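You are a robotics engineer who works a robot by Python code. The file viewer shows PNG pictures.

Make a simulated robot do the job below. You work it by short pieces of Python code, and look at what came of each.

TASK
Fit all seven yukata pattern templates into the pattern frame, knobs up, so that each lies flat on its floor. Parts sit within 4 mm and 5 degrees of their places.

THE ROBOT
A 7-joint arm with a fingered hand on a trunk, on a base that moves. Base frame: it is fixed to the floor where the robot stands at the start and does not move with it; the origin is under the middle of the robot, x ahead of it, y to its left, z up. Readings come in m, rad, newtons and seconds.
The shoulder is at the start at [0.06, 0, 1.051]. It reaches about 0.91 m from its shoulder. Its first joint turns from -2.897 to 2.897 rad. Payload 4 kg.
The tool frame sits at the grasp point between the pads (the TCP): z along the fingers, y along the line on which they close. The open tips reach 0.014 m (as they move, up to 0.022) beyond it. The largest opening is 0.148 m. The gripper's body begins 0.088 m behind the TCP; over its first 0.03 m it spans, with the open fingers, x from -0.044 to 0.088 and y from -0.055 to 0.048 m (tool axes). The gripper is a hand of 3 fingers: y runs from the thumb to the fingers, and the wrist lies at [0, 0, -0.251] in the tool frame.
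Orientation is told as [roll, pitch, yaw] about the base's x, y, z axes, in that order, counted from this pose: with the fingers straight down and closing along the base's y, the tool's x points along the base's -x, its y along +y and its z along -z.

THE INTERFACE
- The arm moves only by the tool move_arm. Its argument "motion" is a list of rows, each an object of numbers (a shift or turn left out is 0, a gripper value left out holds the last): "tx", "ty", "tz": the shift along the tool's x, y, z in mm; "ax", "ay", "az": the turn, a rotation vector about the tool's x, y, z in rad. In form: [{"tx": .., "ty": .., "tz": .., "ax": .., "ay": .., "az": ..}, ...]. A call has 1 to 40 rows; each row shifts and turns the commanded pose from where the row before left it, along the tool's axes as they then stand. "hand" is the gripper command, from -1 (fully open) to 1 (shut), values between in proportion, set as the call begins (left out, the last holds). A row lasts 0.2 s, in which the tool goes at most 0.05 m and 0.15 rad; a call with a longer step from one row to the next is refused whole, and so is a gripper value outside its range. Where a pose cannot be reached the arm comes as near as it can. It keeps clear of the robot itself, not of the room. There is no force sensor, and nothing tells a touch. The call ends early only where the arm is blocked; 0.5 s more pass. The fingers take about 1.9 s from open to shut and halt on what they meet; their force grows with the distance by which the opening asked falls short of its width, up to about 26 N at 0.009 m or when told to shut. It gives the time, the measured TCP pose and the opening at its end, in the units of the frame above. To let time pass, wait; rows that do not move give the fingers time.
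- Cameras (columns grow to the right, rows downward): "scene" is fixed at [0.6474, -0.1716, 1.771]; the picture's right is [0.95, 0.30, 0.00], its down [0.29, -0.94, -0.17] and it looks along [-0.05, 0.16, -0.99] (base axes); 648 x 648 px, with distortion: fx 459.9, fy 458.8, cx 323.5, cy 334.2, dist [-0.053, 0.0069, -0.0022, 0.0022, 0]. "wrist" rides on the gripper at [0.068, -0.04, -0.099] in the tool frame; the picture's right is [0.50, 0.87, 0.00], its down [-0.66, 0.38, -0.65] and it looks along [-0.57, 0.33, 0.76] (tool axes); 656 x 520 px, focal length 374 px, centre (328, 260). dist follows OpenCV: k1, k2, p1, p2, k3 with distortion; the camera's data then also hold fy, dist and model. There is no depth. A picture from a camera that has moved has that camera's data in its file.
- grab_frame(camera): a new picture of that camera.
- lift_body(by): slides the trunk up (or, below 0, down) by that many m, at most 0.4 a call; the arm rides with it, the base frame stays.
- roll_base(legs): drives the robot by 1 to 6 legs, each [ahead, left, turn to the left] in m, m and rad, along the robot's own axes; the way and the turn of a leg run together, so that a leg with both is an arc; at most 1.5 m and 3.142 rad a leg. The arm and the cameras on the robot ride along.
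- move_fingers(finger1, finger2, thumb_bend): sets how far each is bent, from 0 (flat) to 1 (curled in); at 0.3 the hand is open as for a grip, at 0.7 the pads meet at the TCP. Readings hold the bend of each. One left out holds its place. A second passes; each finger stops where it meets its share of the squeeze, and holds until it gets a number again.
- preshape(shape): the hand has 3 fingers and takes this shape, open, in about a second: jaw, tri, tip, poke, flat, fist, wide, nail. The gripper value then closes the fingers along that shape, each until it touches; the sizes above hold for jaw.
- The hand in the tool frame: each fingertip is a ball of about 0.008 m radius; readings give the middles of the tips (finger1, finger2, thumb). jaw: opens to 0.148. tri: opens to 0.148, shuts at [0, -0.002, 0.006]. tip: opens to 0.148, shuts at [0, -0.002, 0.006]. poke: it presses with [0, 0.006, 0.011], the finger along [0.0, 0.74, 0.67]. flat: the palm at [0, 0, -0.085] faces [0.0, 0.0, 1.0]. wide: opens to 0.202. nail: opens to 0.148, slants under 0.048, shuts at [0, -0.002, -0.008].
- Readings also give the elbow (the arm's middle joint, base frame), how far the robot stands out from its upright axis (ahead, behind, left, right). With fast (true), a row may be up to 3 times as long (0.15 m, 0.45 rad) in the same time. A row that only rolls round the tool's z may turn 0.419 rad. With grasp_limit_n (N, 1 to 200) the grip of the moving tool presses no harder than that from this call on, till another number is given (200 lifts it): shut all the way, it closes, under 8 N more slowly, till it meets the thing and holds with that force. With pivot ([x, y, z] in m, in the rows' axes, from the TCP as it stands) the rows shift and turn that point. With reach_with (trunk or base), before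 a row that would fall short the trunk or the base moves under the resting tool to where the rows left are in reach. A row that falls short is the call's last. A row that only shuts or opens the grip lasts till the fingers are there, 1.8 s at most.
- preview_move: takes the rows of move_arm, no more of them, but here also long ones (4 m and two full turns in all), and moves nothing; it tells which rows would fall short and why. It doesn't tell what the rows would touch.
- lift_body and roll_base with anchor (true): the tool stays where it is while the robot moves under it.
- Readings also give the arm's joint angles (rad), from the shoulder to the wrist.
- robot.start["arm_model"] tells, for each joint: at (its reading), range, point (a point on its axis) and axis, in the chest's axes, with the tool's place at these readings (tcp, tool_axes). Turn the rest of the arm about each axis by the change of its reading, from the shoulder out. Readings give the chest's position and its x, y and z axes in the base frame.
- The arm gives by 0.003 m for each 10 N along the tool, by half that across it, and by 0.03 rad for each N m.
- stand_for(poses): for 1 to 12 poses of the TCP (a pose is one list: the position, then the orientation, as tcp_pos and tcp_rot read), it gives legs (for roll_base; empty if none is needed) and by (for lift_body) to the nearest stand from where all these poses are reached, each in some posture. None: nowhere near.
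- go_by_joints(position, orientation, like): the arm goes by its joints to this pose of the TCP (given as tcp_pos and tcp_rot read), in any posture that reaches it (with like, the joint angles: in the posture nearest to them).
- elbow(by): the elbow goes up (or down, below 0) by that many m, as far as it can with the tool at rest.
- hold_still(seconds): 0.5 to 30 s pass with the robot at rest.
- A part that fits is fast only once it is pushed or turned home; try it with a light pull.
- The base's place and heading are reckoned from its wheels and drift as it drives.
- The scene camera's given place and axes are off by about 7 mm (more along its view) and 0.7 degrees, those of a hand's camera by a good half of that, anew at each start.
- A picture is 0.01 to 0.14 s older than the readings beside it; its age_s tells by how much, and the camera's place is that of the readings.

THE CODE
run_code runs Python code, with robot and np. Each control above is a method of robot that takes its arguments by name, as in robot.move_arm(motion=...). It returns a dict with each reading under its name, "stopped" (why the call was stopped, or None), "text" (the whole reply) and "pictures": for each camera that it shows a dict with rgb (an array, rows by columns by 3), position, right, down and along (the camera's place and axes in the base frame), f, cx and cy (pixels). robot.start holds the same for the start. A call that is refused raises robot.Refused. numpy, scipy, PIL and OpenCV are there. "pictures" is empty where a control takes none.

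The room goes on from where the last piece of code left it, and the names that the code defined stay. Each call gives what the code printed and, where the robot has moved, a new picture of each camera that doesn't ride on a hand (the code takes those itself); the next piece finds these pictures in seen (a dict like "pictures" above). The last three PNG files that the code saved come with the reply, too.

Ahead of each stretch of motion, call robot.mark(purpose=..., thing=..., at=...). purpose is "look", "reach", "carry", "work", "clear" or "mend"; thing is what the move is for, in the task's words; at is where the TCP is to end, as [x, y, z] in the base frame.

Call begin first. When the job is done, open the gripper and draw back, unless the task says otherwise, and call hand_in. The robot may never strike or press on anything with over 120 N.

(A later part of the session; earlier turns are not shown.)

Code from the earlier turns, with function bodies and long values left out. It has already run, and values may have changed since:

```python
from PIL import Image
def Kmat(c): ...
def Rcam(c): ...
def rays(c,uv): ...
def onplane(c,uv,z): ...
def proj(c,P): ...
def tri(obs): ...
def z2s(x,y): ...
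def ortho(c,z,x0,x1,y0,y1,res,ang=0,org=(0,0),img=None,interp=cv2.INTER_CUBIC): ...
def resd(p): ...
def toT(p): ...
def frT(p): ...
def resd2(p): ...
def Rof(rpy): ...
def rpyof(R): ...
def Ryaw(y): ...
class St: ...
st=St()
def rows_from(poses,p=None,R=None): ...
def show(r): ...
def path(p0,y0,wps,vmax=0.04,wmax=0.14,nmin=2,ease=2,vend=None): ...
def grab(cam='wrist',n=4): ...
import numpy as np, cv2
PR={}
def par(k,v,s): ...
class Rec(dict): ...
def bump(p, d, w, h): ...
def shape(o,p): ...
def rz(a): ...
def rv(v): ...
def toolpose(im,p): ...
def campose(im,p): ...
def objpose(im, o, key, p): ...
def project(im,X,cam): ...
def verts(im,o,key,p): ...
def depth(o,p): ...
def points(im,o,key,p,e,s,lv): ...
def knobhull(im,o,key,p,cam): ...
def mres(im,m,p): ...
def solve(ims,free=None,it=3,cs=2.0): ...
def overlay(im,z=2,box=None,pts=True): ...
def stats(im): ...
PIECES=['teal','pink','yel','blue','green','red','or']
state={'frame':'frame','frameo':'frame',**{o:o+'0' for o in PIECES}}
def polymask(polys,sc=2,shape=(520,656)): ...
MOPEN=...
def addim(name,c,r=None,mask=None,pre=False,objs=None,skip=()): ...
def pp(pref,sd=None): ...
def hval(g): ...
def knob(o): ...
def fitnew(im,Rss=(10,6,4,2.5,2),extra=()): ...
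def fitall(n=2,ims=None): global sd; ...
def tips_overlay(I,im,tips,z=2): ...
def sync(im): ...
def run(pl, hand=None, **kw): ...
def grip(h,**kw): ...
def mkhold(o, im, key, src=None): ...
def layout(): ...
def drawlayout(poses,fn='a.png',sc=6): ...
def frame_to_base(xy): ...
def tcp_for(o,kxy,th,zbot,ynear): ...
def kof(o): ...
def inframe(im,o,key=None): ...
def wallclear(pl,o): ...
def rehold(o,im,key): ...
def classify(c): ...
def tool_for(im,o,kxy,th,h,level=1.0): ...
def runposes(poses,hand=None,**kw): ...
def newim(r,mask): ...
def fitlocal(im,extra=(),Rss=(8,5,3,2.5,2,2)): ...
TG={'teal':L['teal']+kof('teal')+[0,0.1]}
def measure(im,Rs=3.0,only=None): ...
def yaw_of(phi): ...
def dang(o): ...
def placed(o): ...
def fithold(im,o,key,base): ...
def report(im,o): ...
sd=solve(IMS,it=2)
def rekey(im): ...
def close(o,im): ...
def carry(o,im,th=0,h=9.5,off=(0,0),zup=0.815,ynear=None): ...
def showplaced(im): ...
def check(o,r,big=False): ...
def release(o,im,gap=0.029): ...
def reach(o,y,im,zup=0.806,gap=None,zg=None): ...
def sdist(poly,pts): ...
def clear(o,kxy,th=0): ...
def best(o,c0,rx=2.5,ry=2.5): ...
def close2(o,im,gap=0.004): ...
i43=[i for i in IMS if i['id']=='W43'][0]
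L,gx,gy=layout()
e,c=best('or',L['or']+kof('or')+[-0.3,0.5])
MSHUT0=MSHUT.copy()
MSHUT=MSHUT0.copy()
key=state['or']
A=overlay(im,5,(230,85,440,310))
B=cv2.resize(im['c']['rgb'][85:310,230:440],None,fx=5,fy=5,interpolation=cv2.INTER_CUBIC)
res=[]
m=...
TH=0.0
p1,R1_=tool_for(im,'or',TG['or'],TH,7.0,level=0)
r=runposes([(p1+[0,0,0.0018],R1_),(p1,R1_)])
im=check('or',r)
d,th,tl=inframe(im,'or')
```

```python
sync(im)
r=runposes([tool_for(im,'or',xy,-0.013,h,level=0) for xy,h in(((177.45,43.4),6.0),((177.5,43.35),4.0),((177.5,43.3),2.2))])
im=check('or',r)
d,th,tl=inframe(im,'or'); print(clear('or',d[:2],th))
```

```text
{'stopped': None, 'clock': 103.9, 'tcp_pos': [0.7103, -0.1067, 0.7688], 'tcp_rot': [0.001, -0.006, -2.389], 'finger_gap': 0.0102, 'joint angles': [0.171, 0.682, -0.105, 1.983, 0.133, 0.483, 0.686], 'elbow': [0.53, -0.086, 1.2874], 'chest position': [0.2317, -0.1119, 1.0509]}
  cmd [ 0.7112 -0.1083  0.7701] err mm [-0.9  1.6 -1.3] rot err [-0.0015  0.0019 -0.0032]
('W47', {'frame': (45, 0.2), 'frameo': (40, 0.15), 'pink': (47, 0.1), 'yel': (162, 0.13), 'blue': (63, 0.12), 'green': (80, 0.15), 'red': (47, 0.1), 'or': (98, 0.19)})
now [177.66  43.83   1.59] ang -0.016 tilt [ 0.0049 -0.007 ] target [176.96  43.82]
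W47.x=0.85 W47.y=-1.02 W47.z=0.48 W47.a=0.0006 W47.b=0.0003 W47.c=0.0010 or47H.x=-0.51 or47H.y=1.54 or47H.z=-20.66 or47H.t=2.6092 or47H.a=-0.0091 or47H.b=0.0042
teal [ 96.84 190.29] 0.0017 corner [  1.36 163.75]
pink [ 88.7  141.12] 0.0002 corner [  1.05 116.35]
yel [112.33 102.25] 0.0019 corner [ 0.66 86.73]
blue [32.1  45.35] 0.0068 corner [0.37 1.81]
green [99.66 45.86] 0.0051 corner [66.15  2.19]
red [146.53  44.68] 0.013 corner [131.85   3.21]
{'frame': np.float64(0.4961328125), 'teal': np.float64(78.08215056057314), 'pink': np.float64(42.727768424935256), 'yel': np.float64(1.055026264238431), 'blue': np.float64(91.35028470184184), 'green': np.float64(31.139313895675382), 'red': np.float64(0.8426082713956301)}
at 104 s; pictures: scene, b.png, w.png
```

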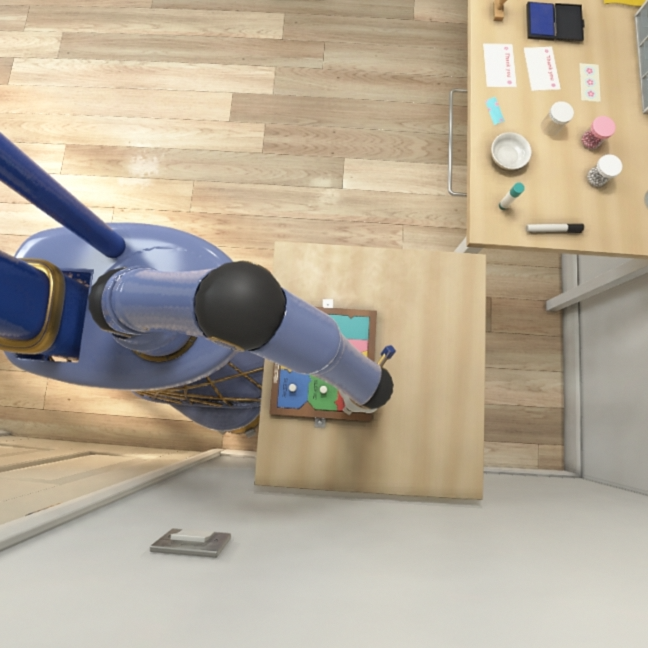

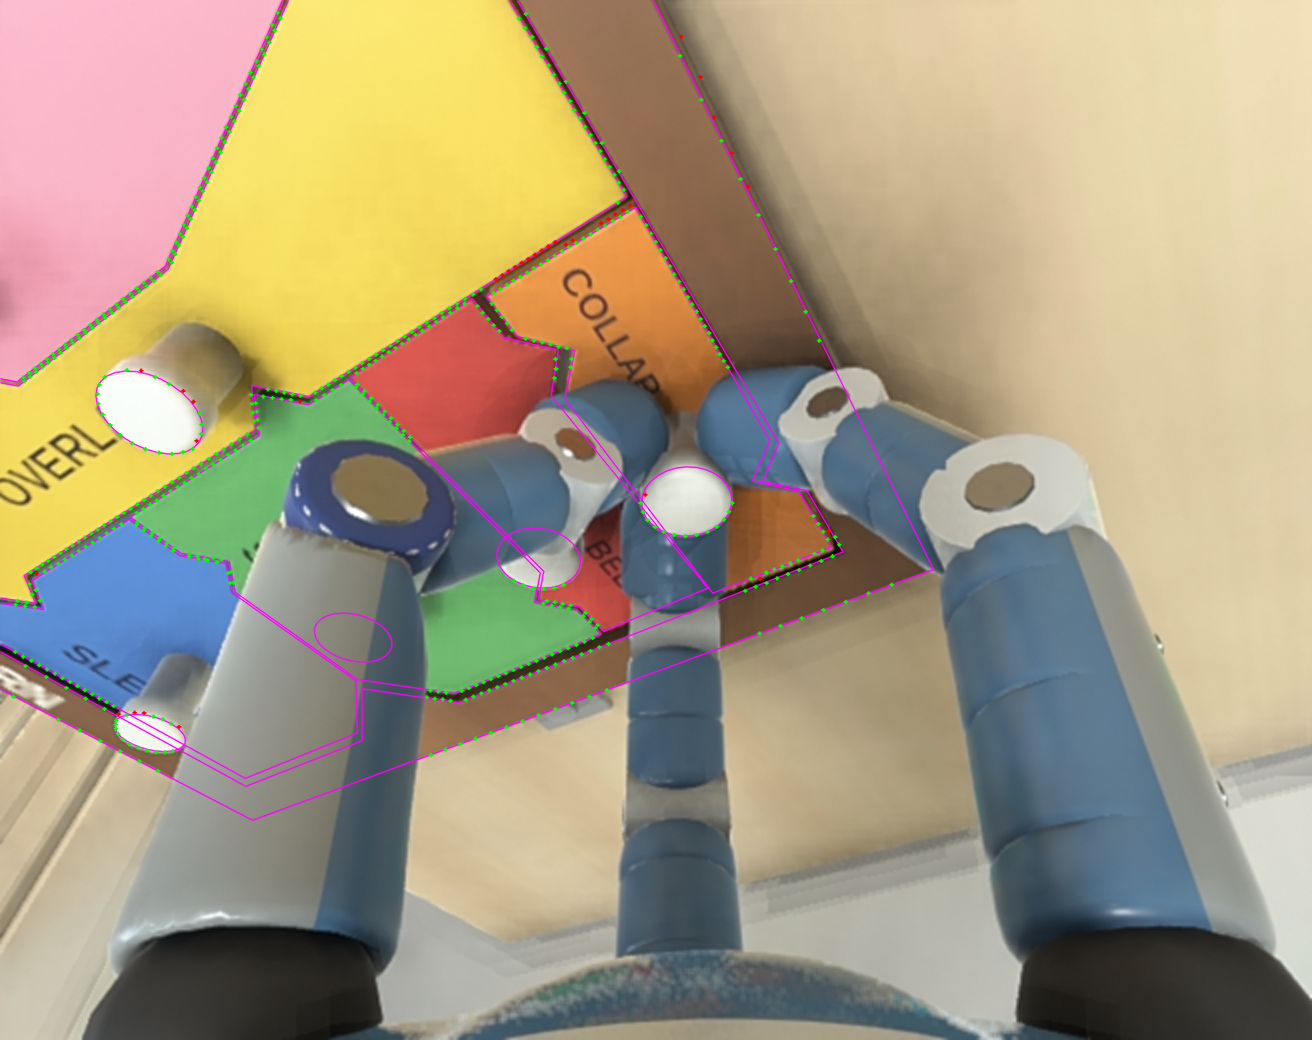

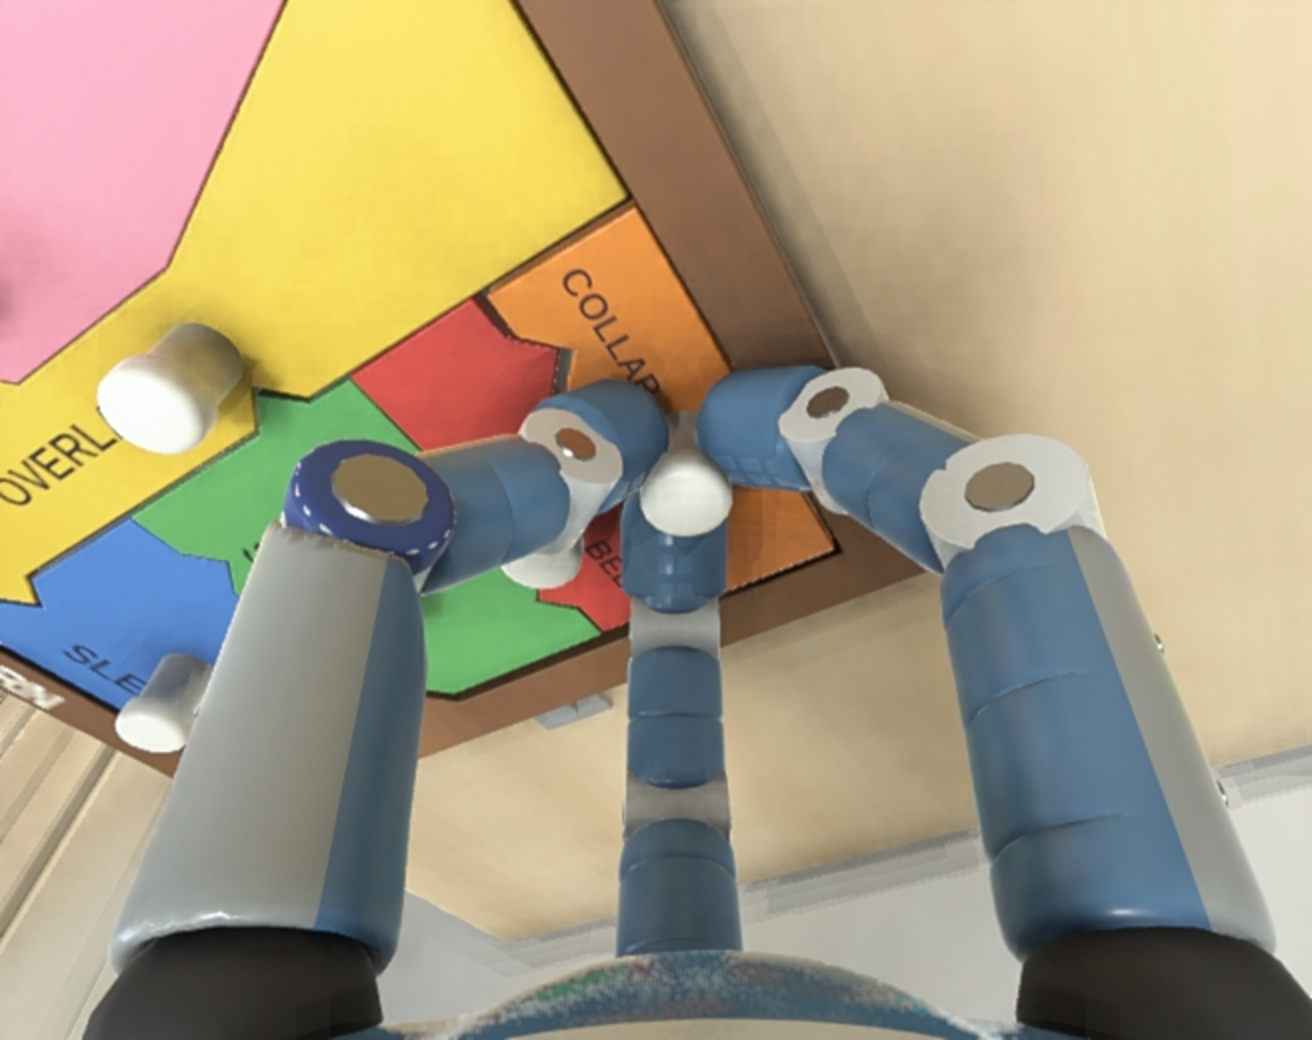

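```python
sync(im)
r=runposes([tool_for(im,'or',xy,-0.008,h,level=0) for xy,h in(((177.65,43.0),0.9),((177.65,42.5),0.15))])
im=check('or',r)
d,th,tl=inframe(im,'or'); print(clear('or',d[:2],th))
if abs(d[2])<0.9 and np.abs(tl).max()<0.03: im=release('or',im,gap=0.026)
```

```text
{'stopped': None, 'clock': 104.7, 'tcp_pos': [0.7115, -0.1096, 0.7667], 'tcp_rot': [0.001, -0.006, -2.381], 'finger_gap': 0.0102, 'joint angles': [0.178, 0.688, -0.101, 1.979, 0.129, 0.482, 0.675], 'elbow': [0.5297, -0.0897, 1.2907], 'chest position': [0.2316, -0.1118, 1.0509]}
  cmd [ 0.7115 -0.1092  0.768 ] err mm [-0.  -0.4 -1.3] rot err [-0.001   0.0005 -0.0004]
('W48', {'frame': (32, 0.14), 'frameo': (40, 0.14), 'pink': (43, 0.08), 'yel': (172, 0.13), 'blue': (65, 0.17), 'green': (81, 0.09), 'red': (51, 0.08), 'or': (94, 0.14)})
now [1.7793e+02 4.1610e+01 4.0000e-02] ang -0.0003 tilt [0.0009 0.009 ] target [176.96  43.82]
W48.x=0.47 W48.y=-0.32 W48.z=0.86 W48.a=0.0009 W48.b=0.0002 W48.c=0.0004 or48H.x=-0.45 or48H.y=1.68 or48H.z=-20.62 or48H.t=2.6163 or48H.a=0.0070 or48H.b=-0.0006
teal [ 96.84 190.29] 0.0017 corner [  1.36 163.75]
pink [ 88.85 141.08] 0.0004 corner [  1.2 116.3]
yel [112.39 102.19] 0.0012 corner [ 0.73 86.68]
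blue [32.14 45.29] 0.0075 corner [0.4  1.75]
green [99.67 45.82] 0.0041 corner [66.16  2.15]
red [146.48  44.4 ] 0.0101 corner [131.81   2.93]
{'frame': np.float64(0.10563826019952384), 'teal': np.float64(80.52469009736802), 'pink': np.float64(44.83468833406206), 'yel': np.float64(3.4046661853211817), 'blue': np.float64(91.40674666313585), 'green': np.float64(32.077150070104906), 'red': np.float64(0.1055175574595774)}
{'stopped': None, 'clock': 106.6, 'tcp_pos': [0.7105, -0.1095, 0.7698], 'tcp_rot': [0.004, -0.002, -2.379], 'finger_gap': 0.0296, 'joint angles': [0.178, 0.681, -0.101, 1.983, 0.129, 0.485, 0.675], 'elbow': [0.5304, -0.0871, 1.2883], 'chest position': [0.2314, -0.1119, 1.0509]}
  cmd [ 0.712  -0.1098  0.7699] err mm [-1.5  0.3 -0.1] rot err [-0.0009 -0.0044  0.0011]
[[0.0223, 0.0134, 0.0068], [-0.0184, 0.0093, 0.0054], [0.0001, -0.0209, 0.0048]]
('W49', {'frame': (50, 0.13), 'frameo': (31, 0.16), 'pink': (44, 0.07), 'yel': (156, 0.13), 'blue': (36, 0.09), 'green': (50, 0.07), 'red': (42, 0.09), 'or': (63, 0.12)})
teal [ 96.85 190.24] 0.0016 corner [  1.4  163.67]
pink [ 88.76 141.08] 0.0017 corner [  1.14 116.3 ]
yel [112.27 102.21] 0.0023 corner [ 0.59 86.71]
blue [32.16 45.3 ] 0.0072 corner [0.45 1.82]
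green [99.56 45.78] 0.0048 corner [66.08  2.15]
red [146.29  44.25] 0.009 corner [131.66   2.82]
or [177.51  41.94] -0.0027 corner [162.9    0.54]
at 107 s; pictures: scene, w.png, b.png
```

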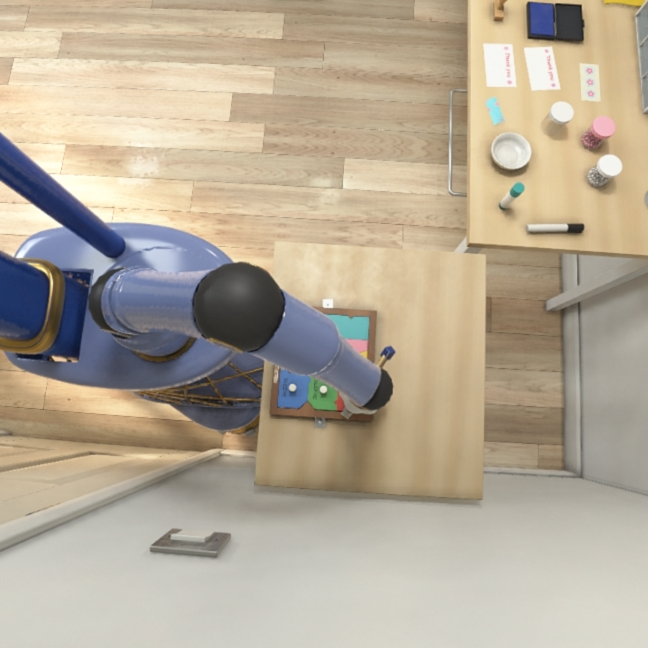

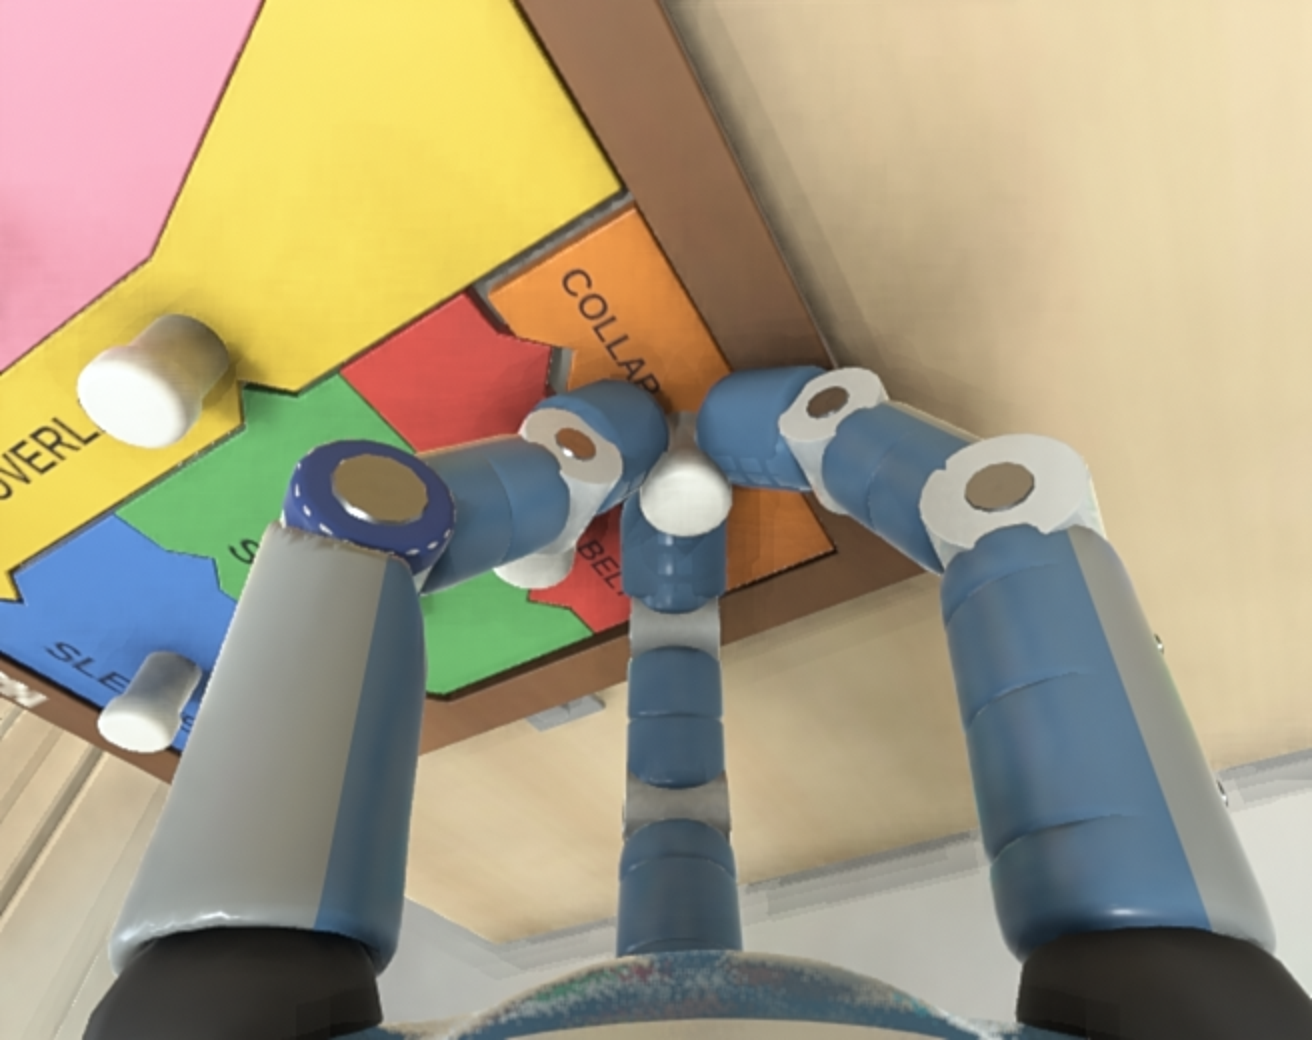

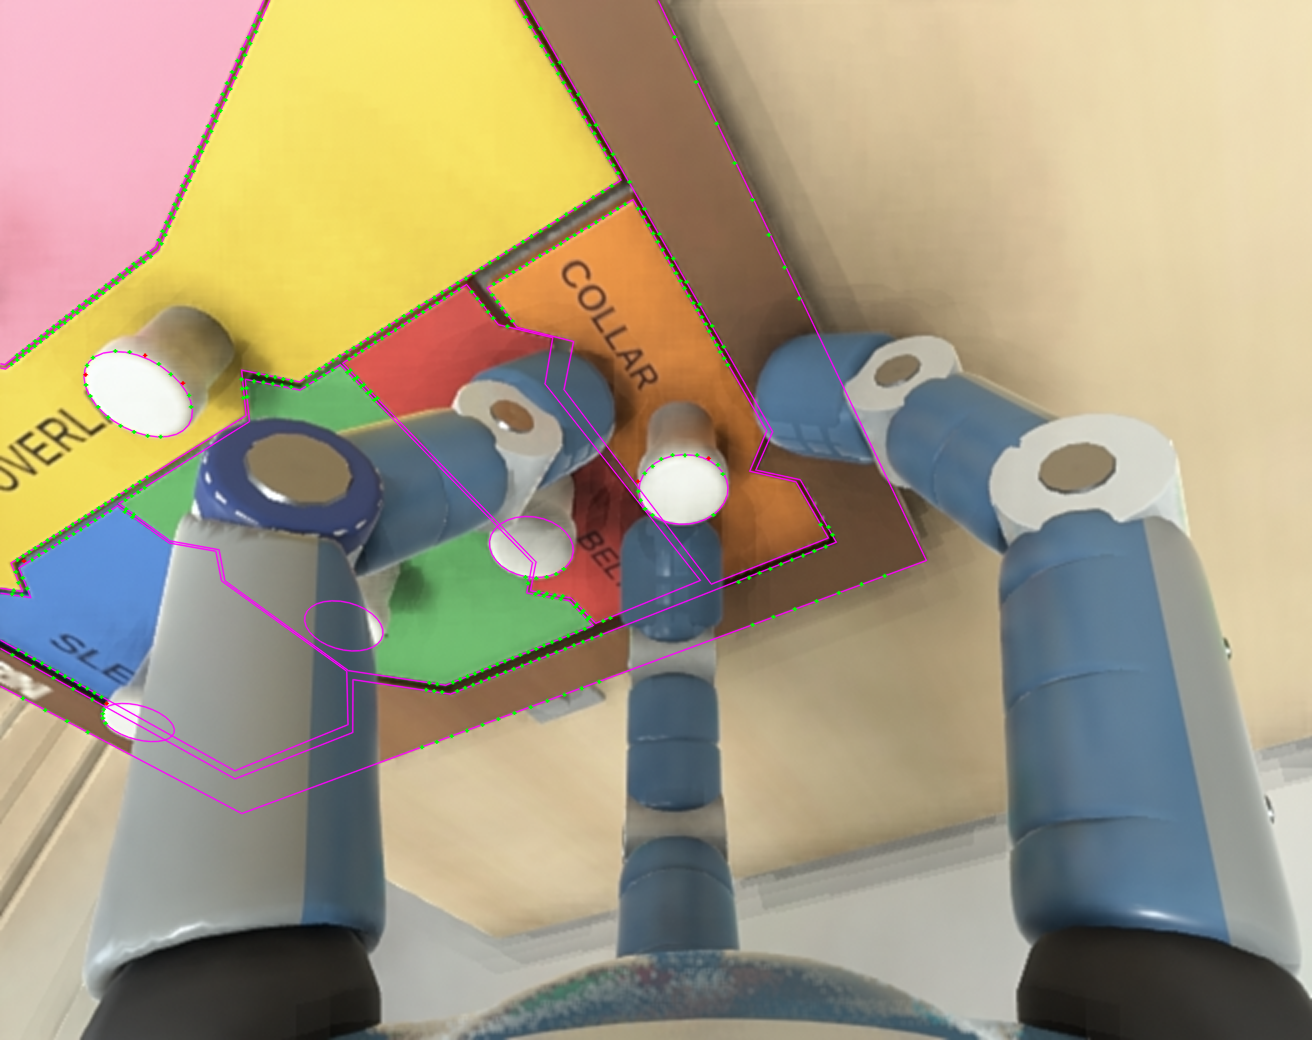

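```python
sync(im); p0=st.p.copy(); y0=st.y
pend=np.r_[frT([0.18,0.39]),0.95]
robot.mark(purpose='clear',thing='pattern frame with all seven templates',at=[float(x) for x in pend])
r=run([(p0+[0,0,z],y0) for z in (0.005,0.015,0.03,0.048)])
r=run(path(st.p,y0,[(st.p+[0,0.005,0.04],y0),(pend,y0)],vmax=0.03,ease=2),hand=-1)
im=newim(r,MOPEN); fitnew(im,(8,5,3)); ks=rekey(im); fitnew(im,(3,2.5,2,2),ks); print(stats(im))
L,gx,gy=layout()
for o in PIECES:
    d,th,_=inframe(im,o); print(o,'off mm',np.round(d[:2]-kof(o)-L[o],2),'deg',round(np.degrees(th),2))
Image.fromarray(im['c']['rgb']).resize((1312,1040),Image.BICUBIC).save('w.png')
Image.fromarray(overlay(im,3,(120,0,560,330),pts=False)).save('b.png')
```

```text
{'stopped': None, 'clock': 107.9, 'tcp_pos': [0.7112, -0.1095, 0.8187], 'tcp_rot': [-0.004, 0.001, -2.381], 'finger_gap': 0.0274, 'joint angles': [0.19, 0.564, -0.094, 1.983, 0.098, 0.6, 0.696], 'elbow': [0.5024, -0.089, 1.3164], 'chest position': [0.2318, -0.1118, 1.0506]}
  cmd [ 0.7117 -0.1101  0.8186] -2.3797 err mm [-0.5  0.6  0.1] rot err [ 0.0036  0.002  -0.0013]
{'stopped': None, 'clock': 110.4, 'tcp_pos': [0.6308, 0.0597, 0.9507], 'tcp_rot': [-0.004, -0.001, -2.381], 'finger_gap': 0.1472, 'joint angles': [-0.208, 0.197, -0.014, 2.047, 0.007, 0.899, 1.236], 'elbow': [0.3823, -0.0569, 1.3726], 'chest position': [0.2315, -0.1118, 1.0506]}
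  cmd [0.6316 0.0588 0.95  ] -2.3797 err mm [-0.8  0.9  0.7] rot err [ 0.0022  0.0035 -0.0013]
('W50', {'frame': (177, 0.16), 'frameo': (199, 0.1), 'teal': (155, 0.16), 'pink': (130, 0.18), 'yel': (115, 0.1), 'blue': (62, 0.19), 'green': (65, 0.15), 'red': (58, 0.25), 'or': (61, 0.12)})
teal off mm [-0.04  0.34] deg 0.09
pink off mm [-0.35  1.34] deg 0.32
yel off mm [-0.44  1.95] deg -0.02
blue off mm [-0.66  1.08] deg 0.42
green off mm [-1.07  1.42] deg 0.22
red off mm [-1.56  1.74] deg 0.57
or off mm [-0.44 -0.07] deg -0.14
at 110 s; pictures: scene, w.png, b.png
```

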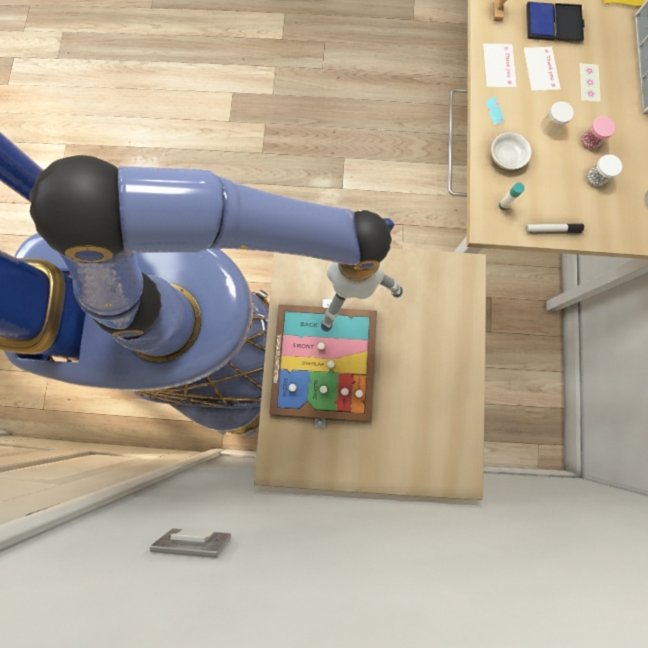

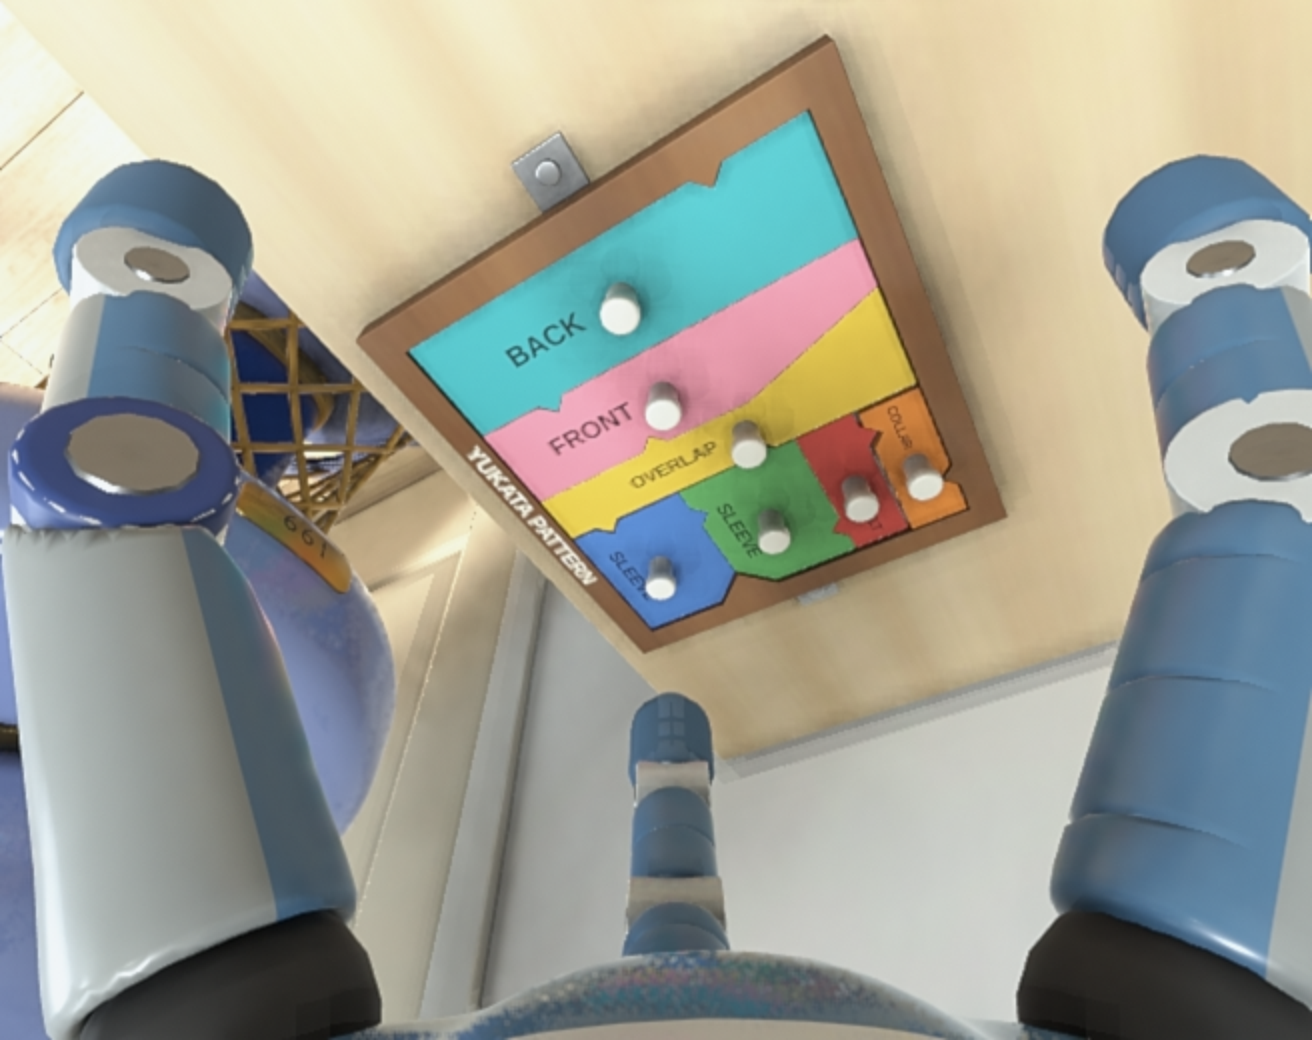

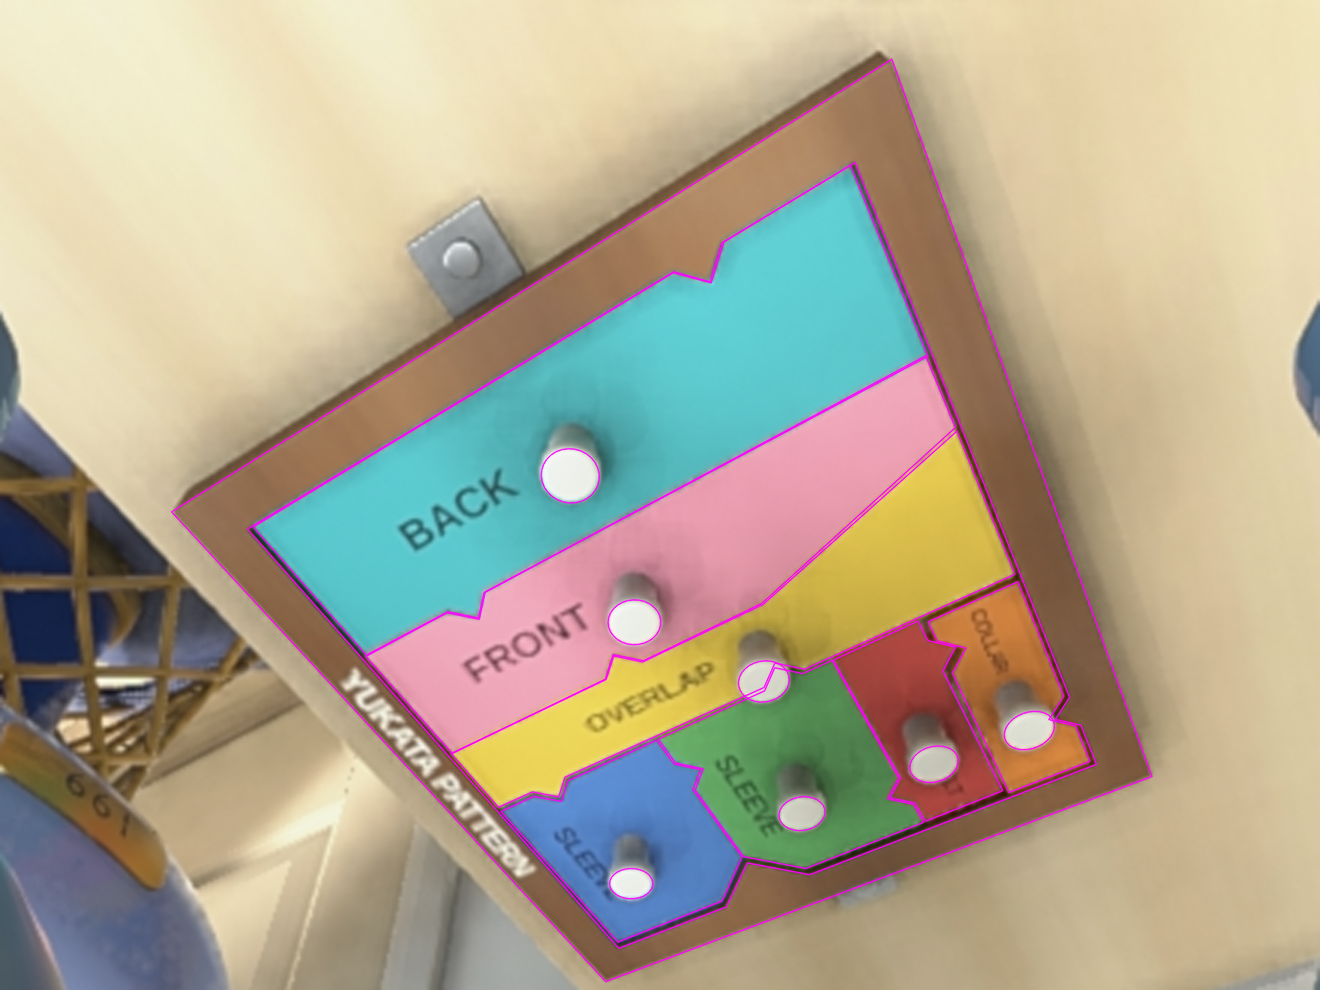

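Request:
hand_in()

```text
Handed in.
```

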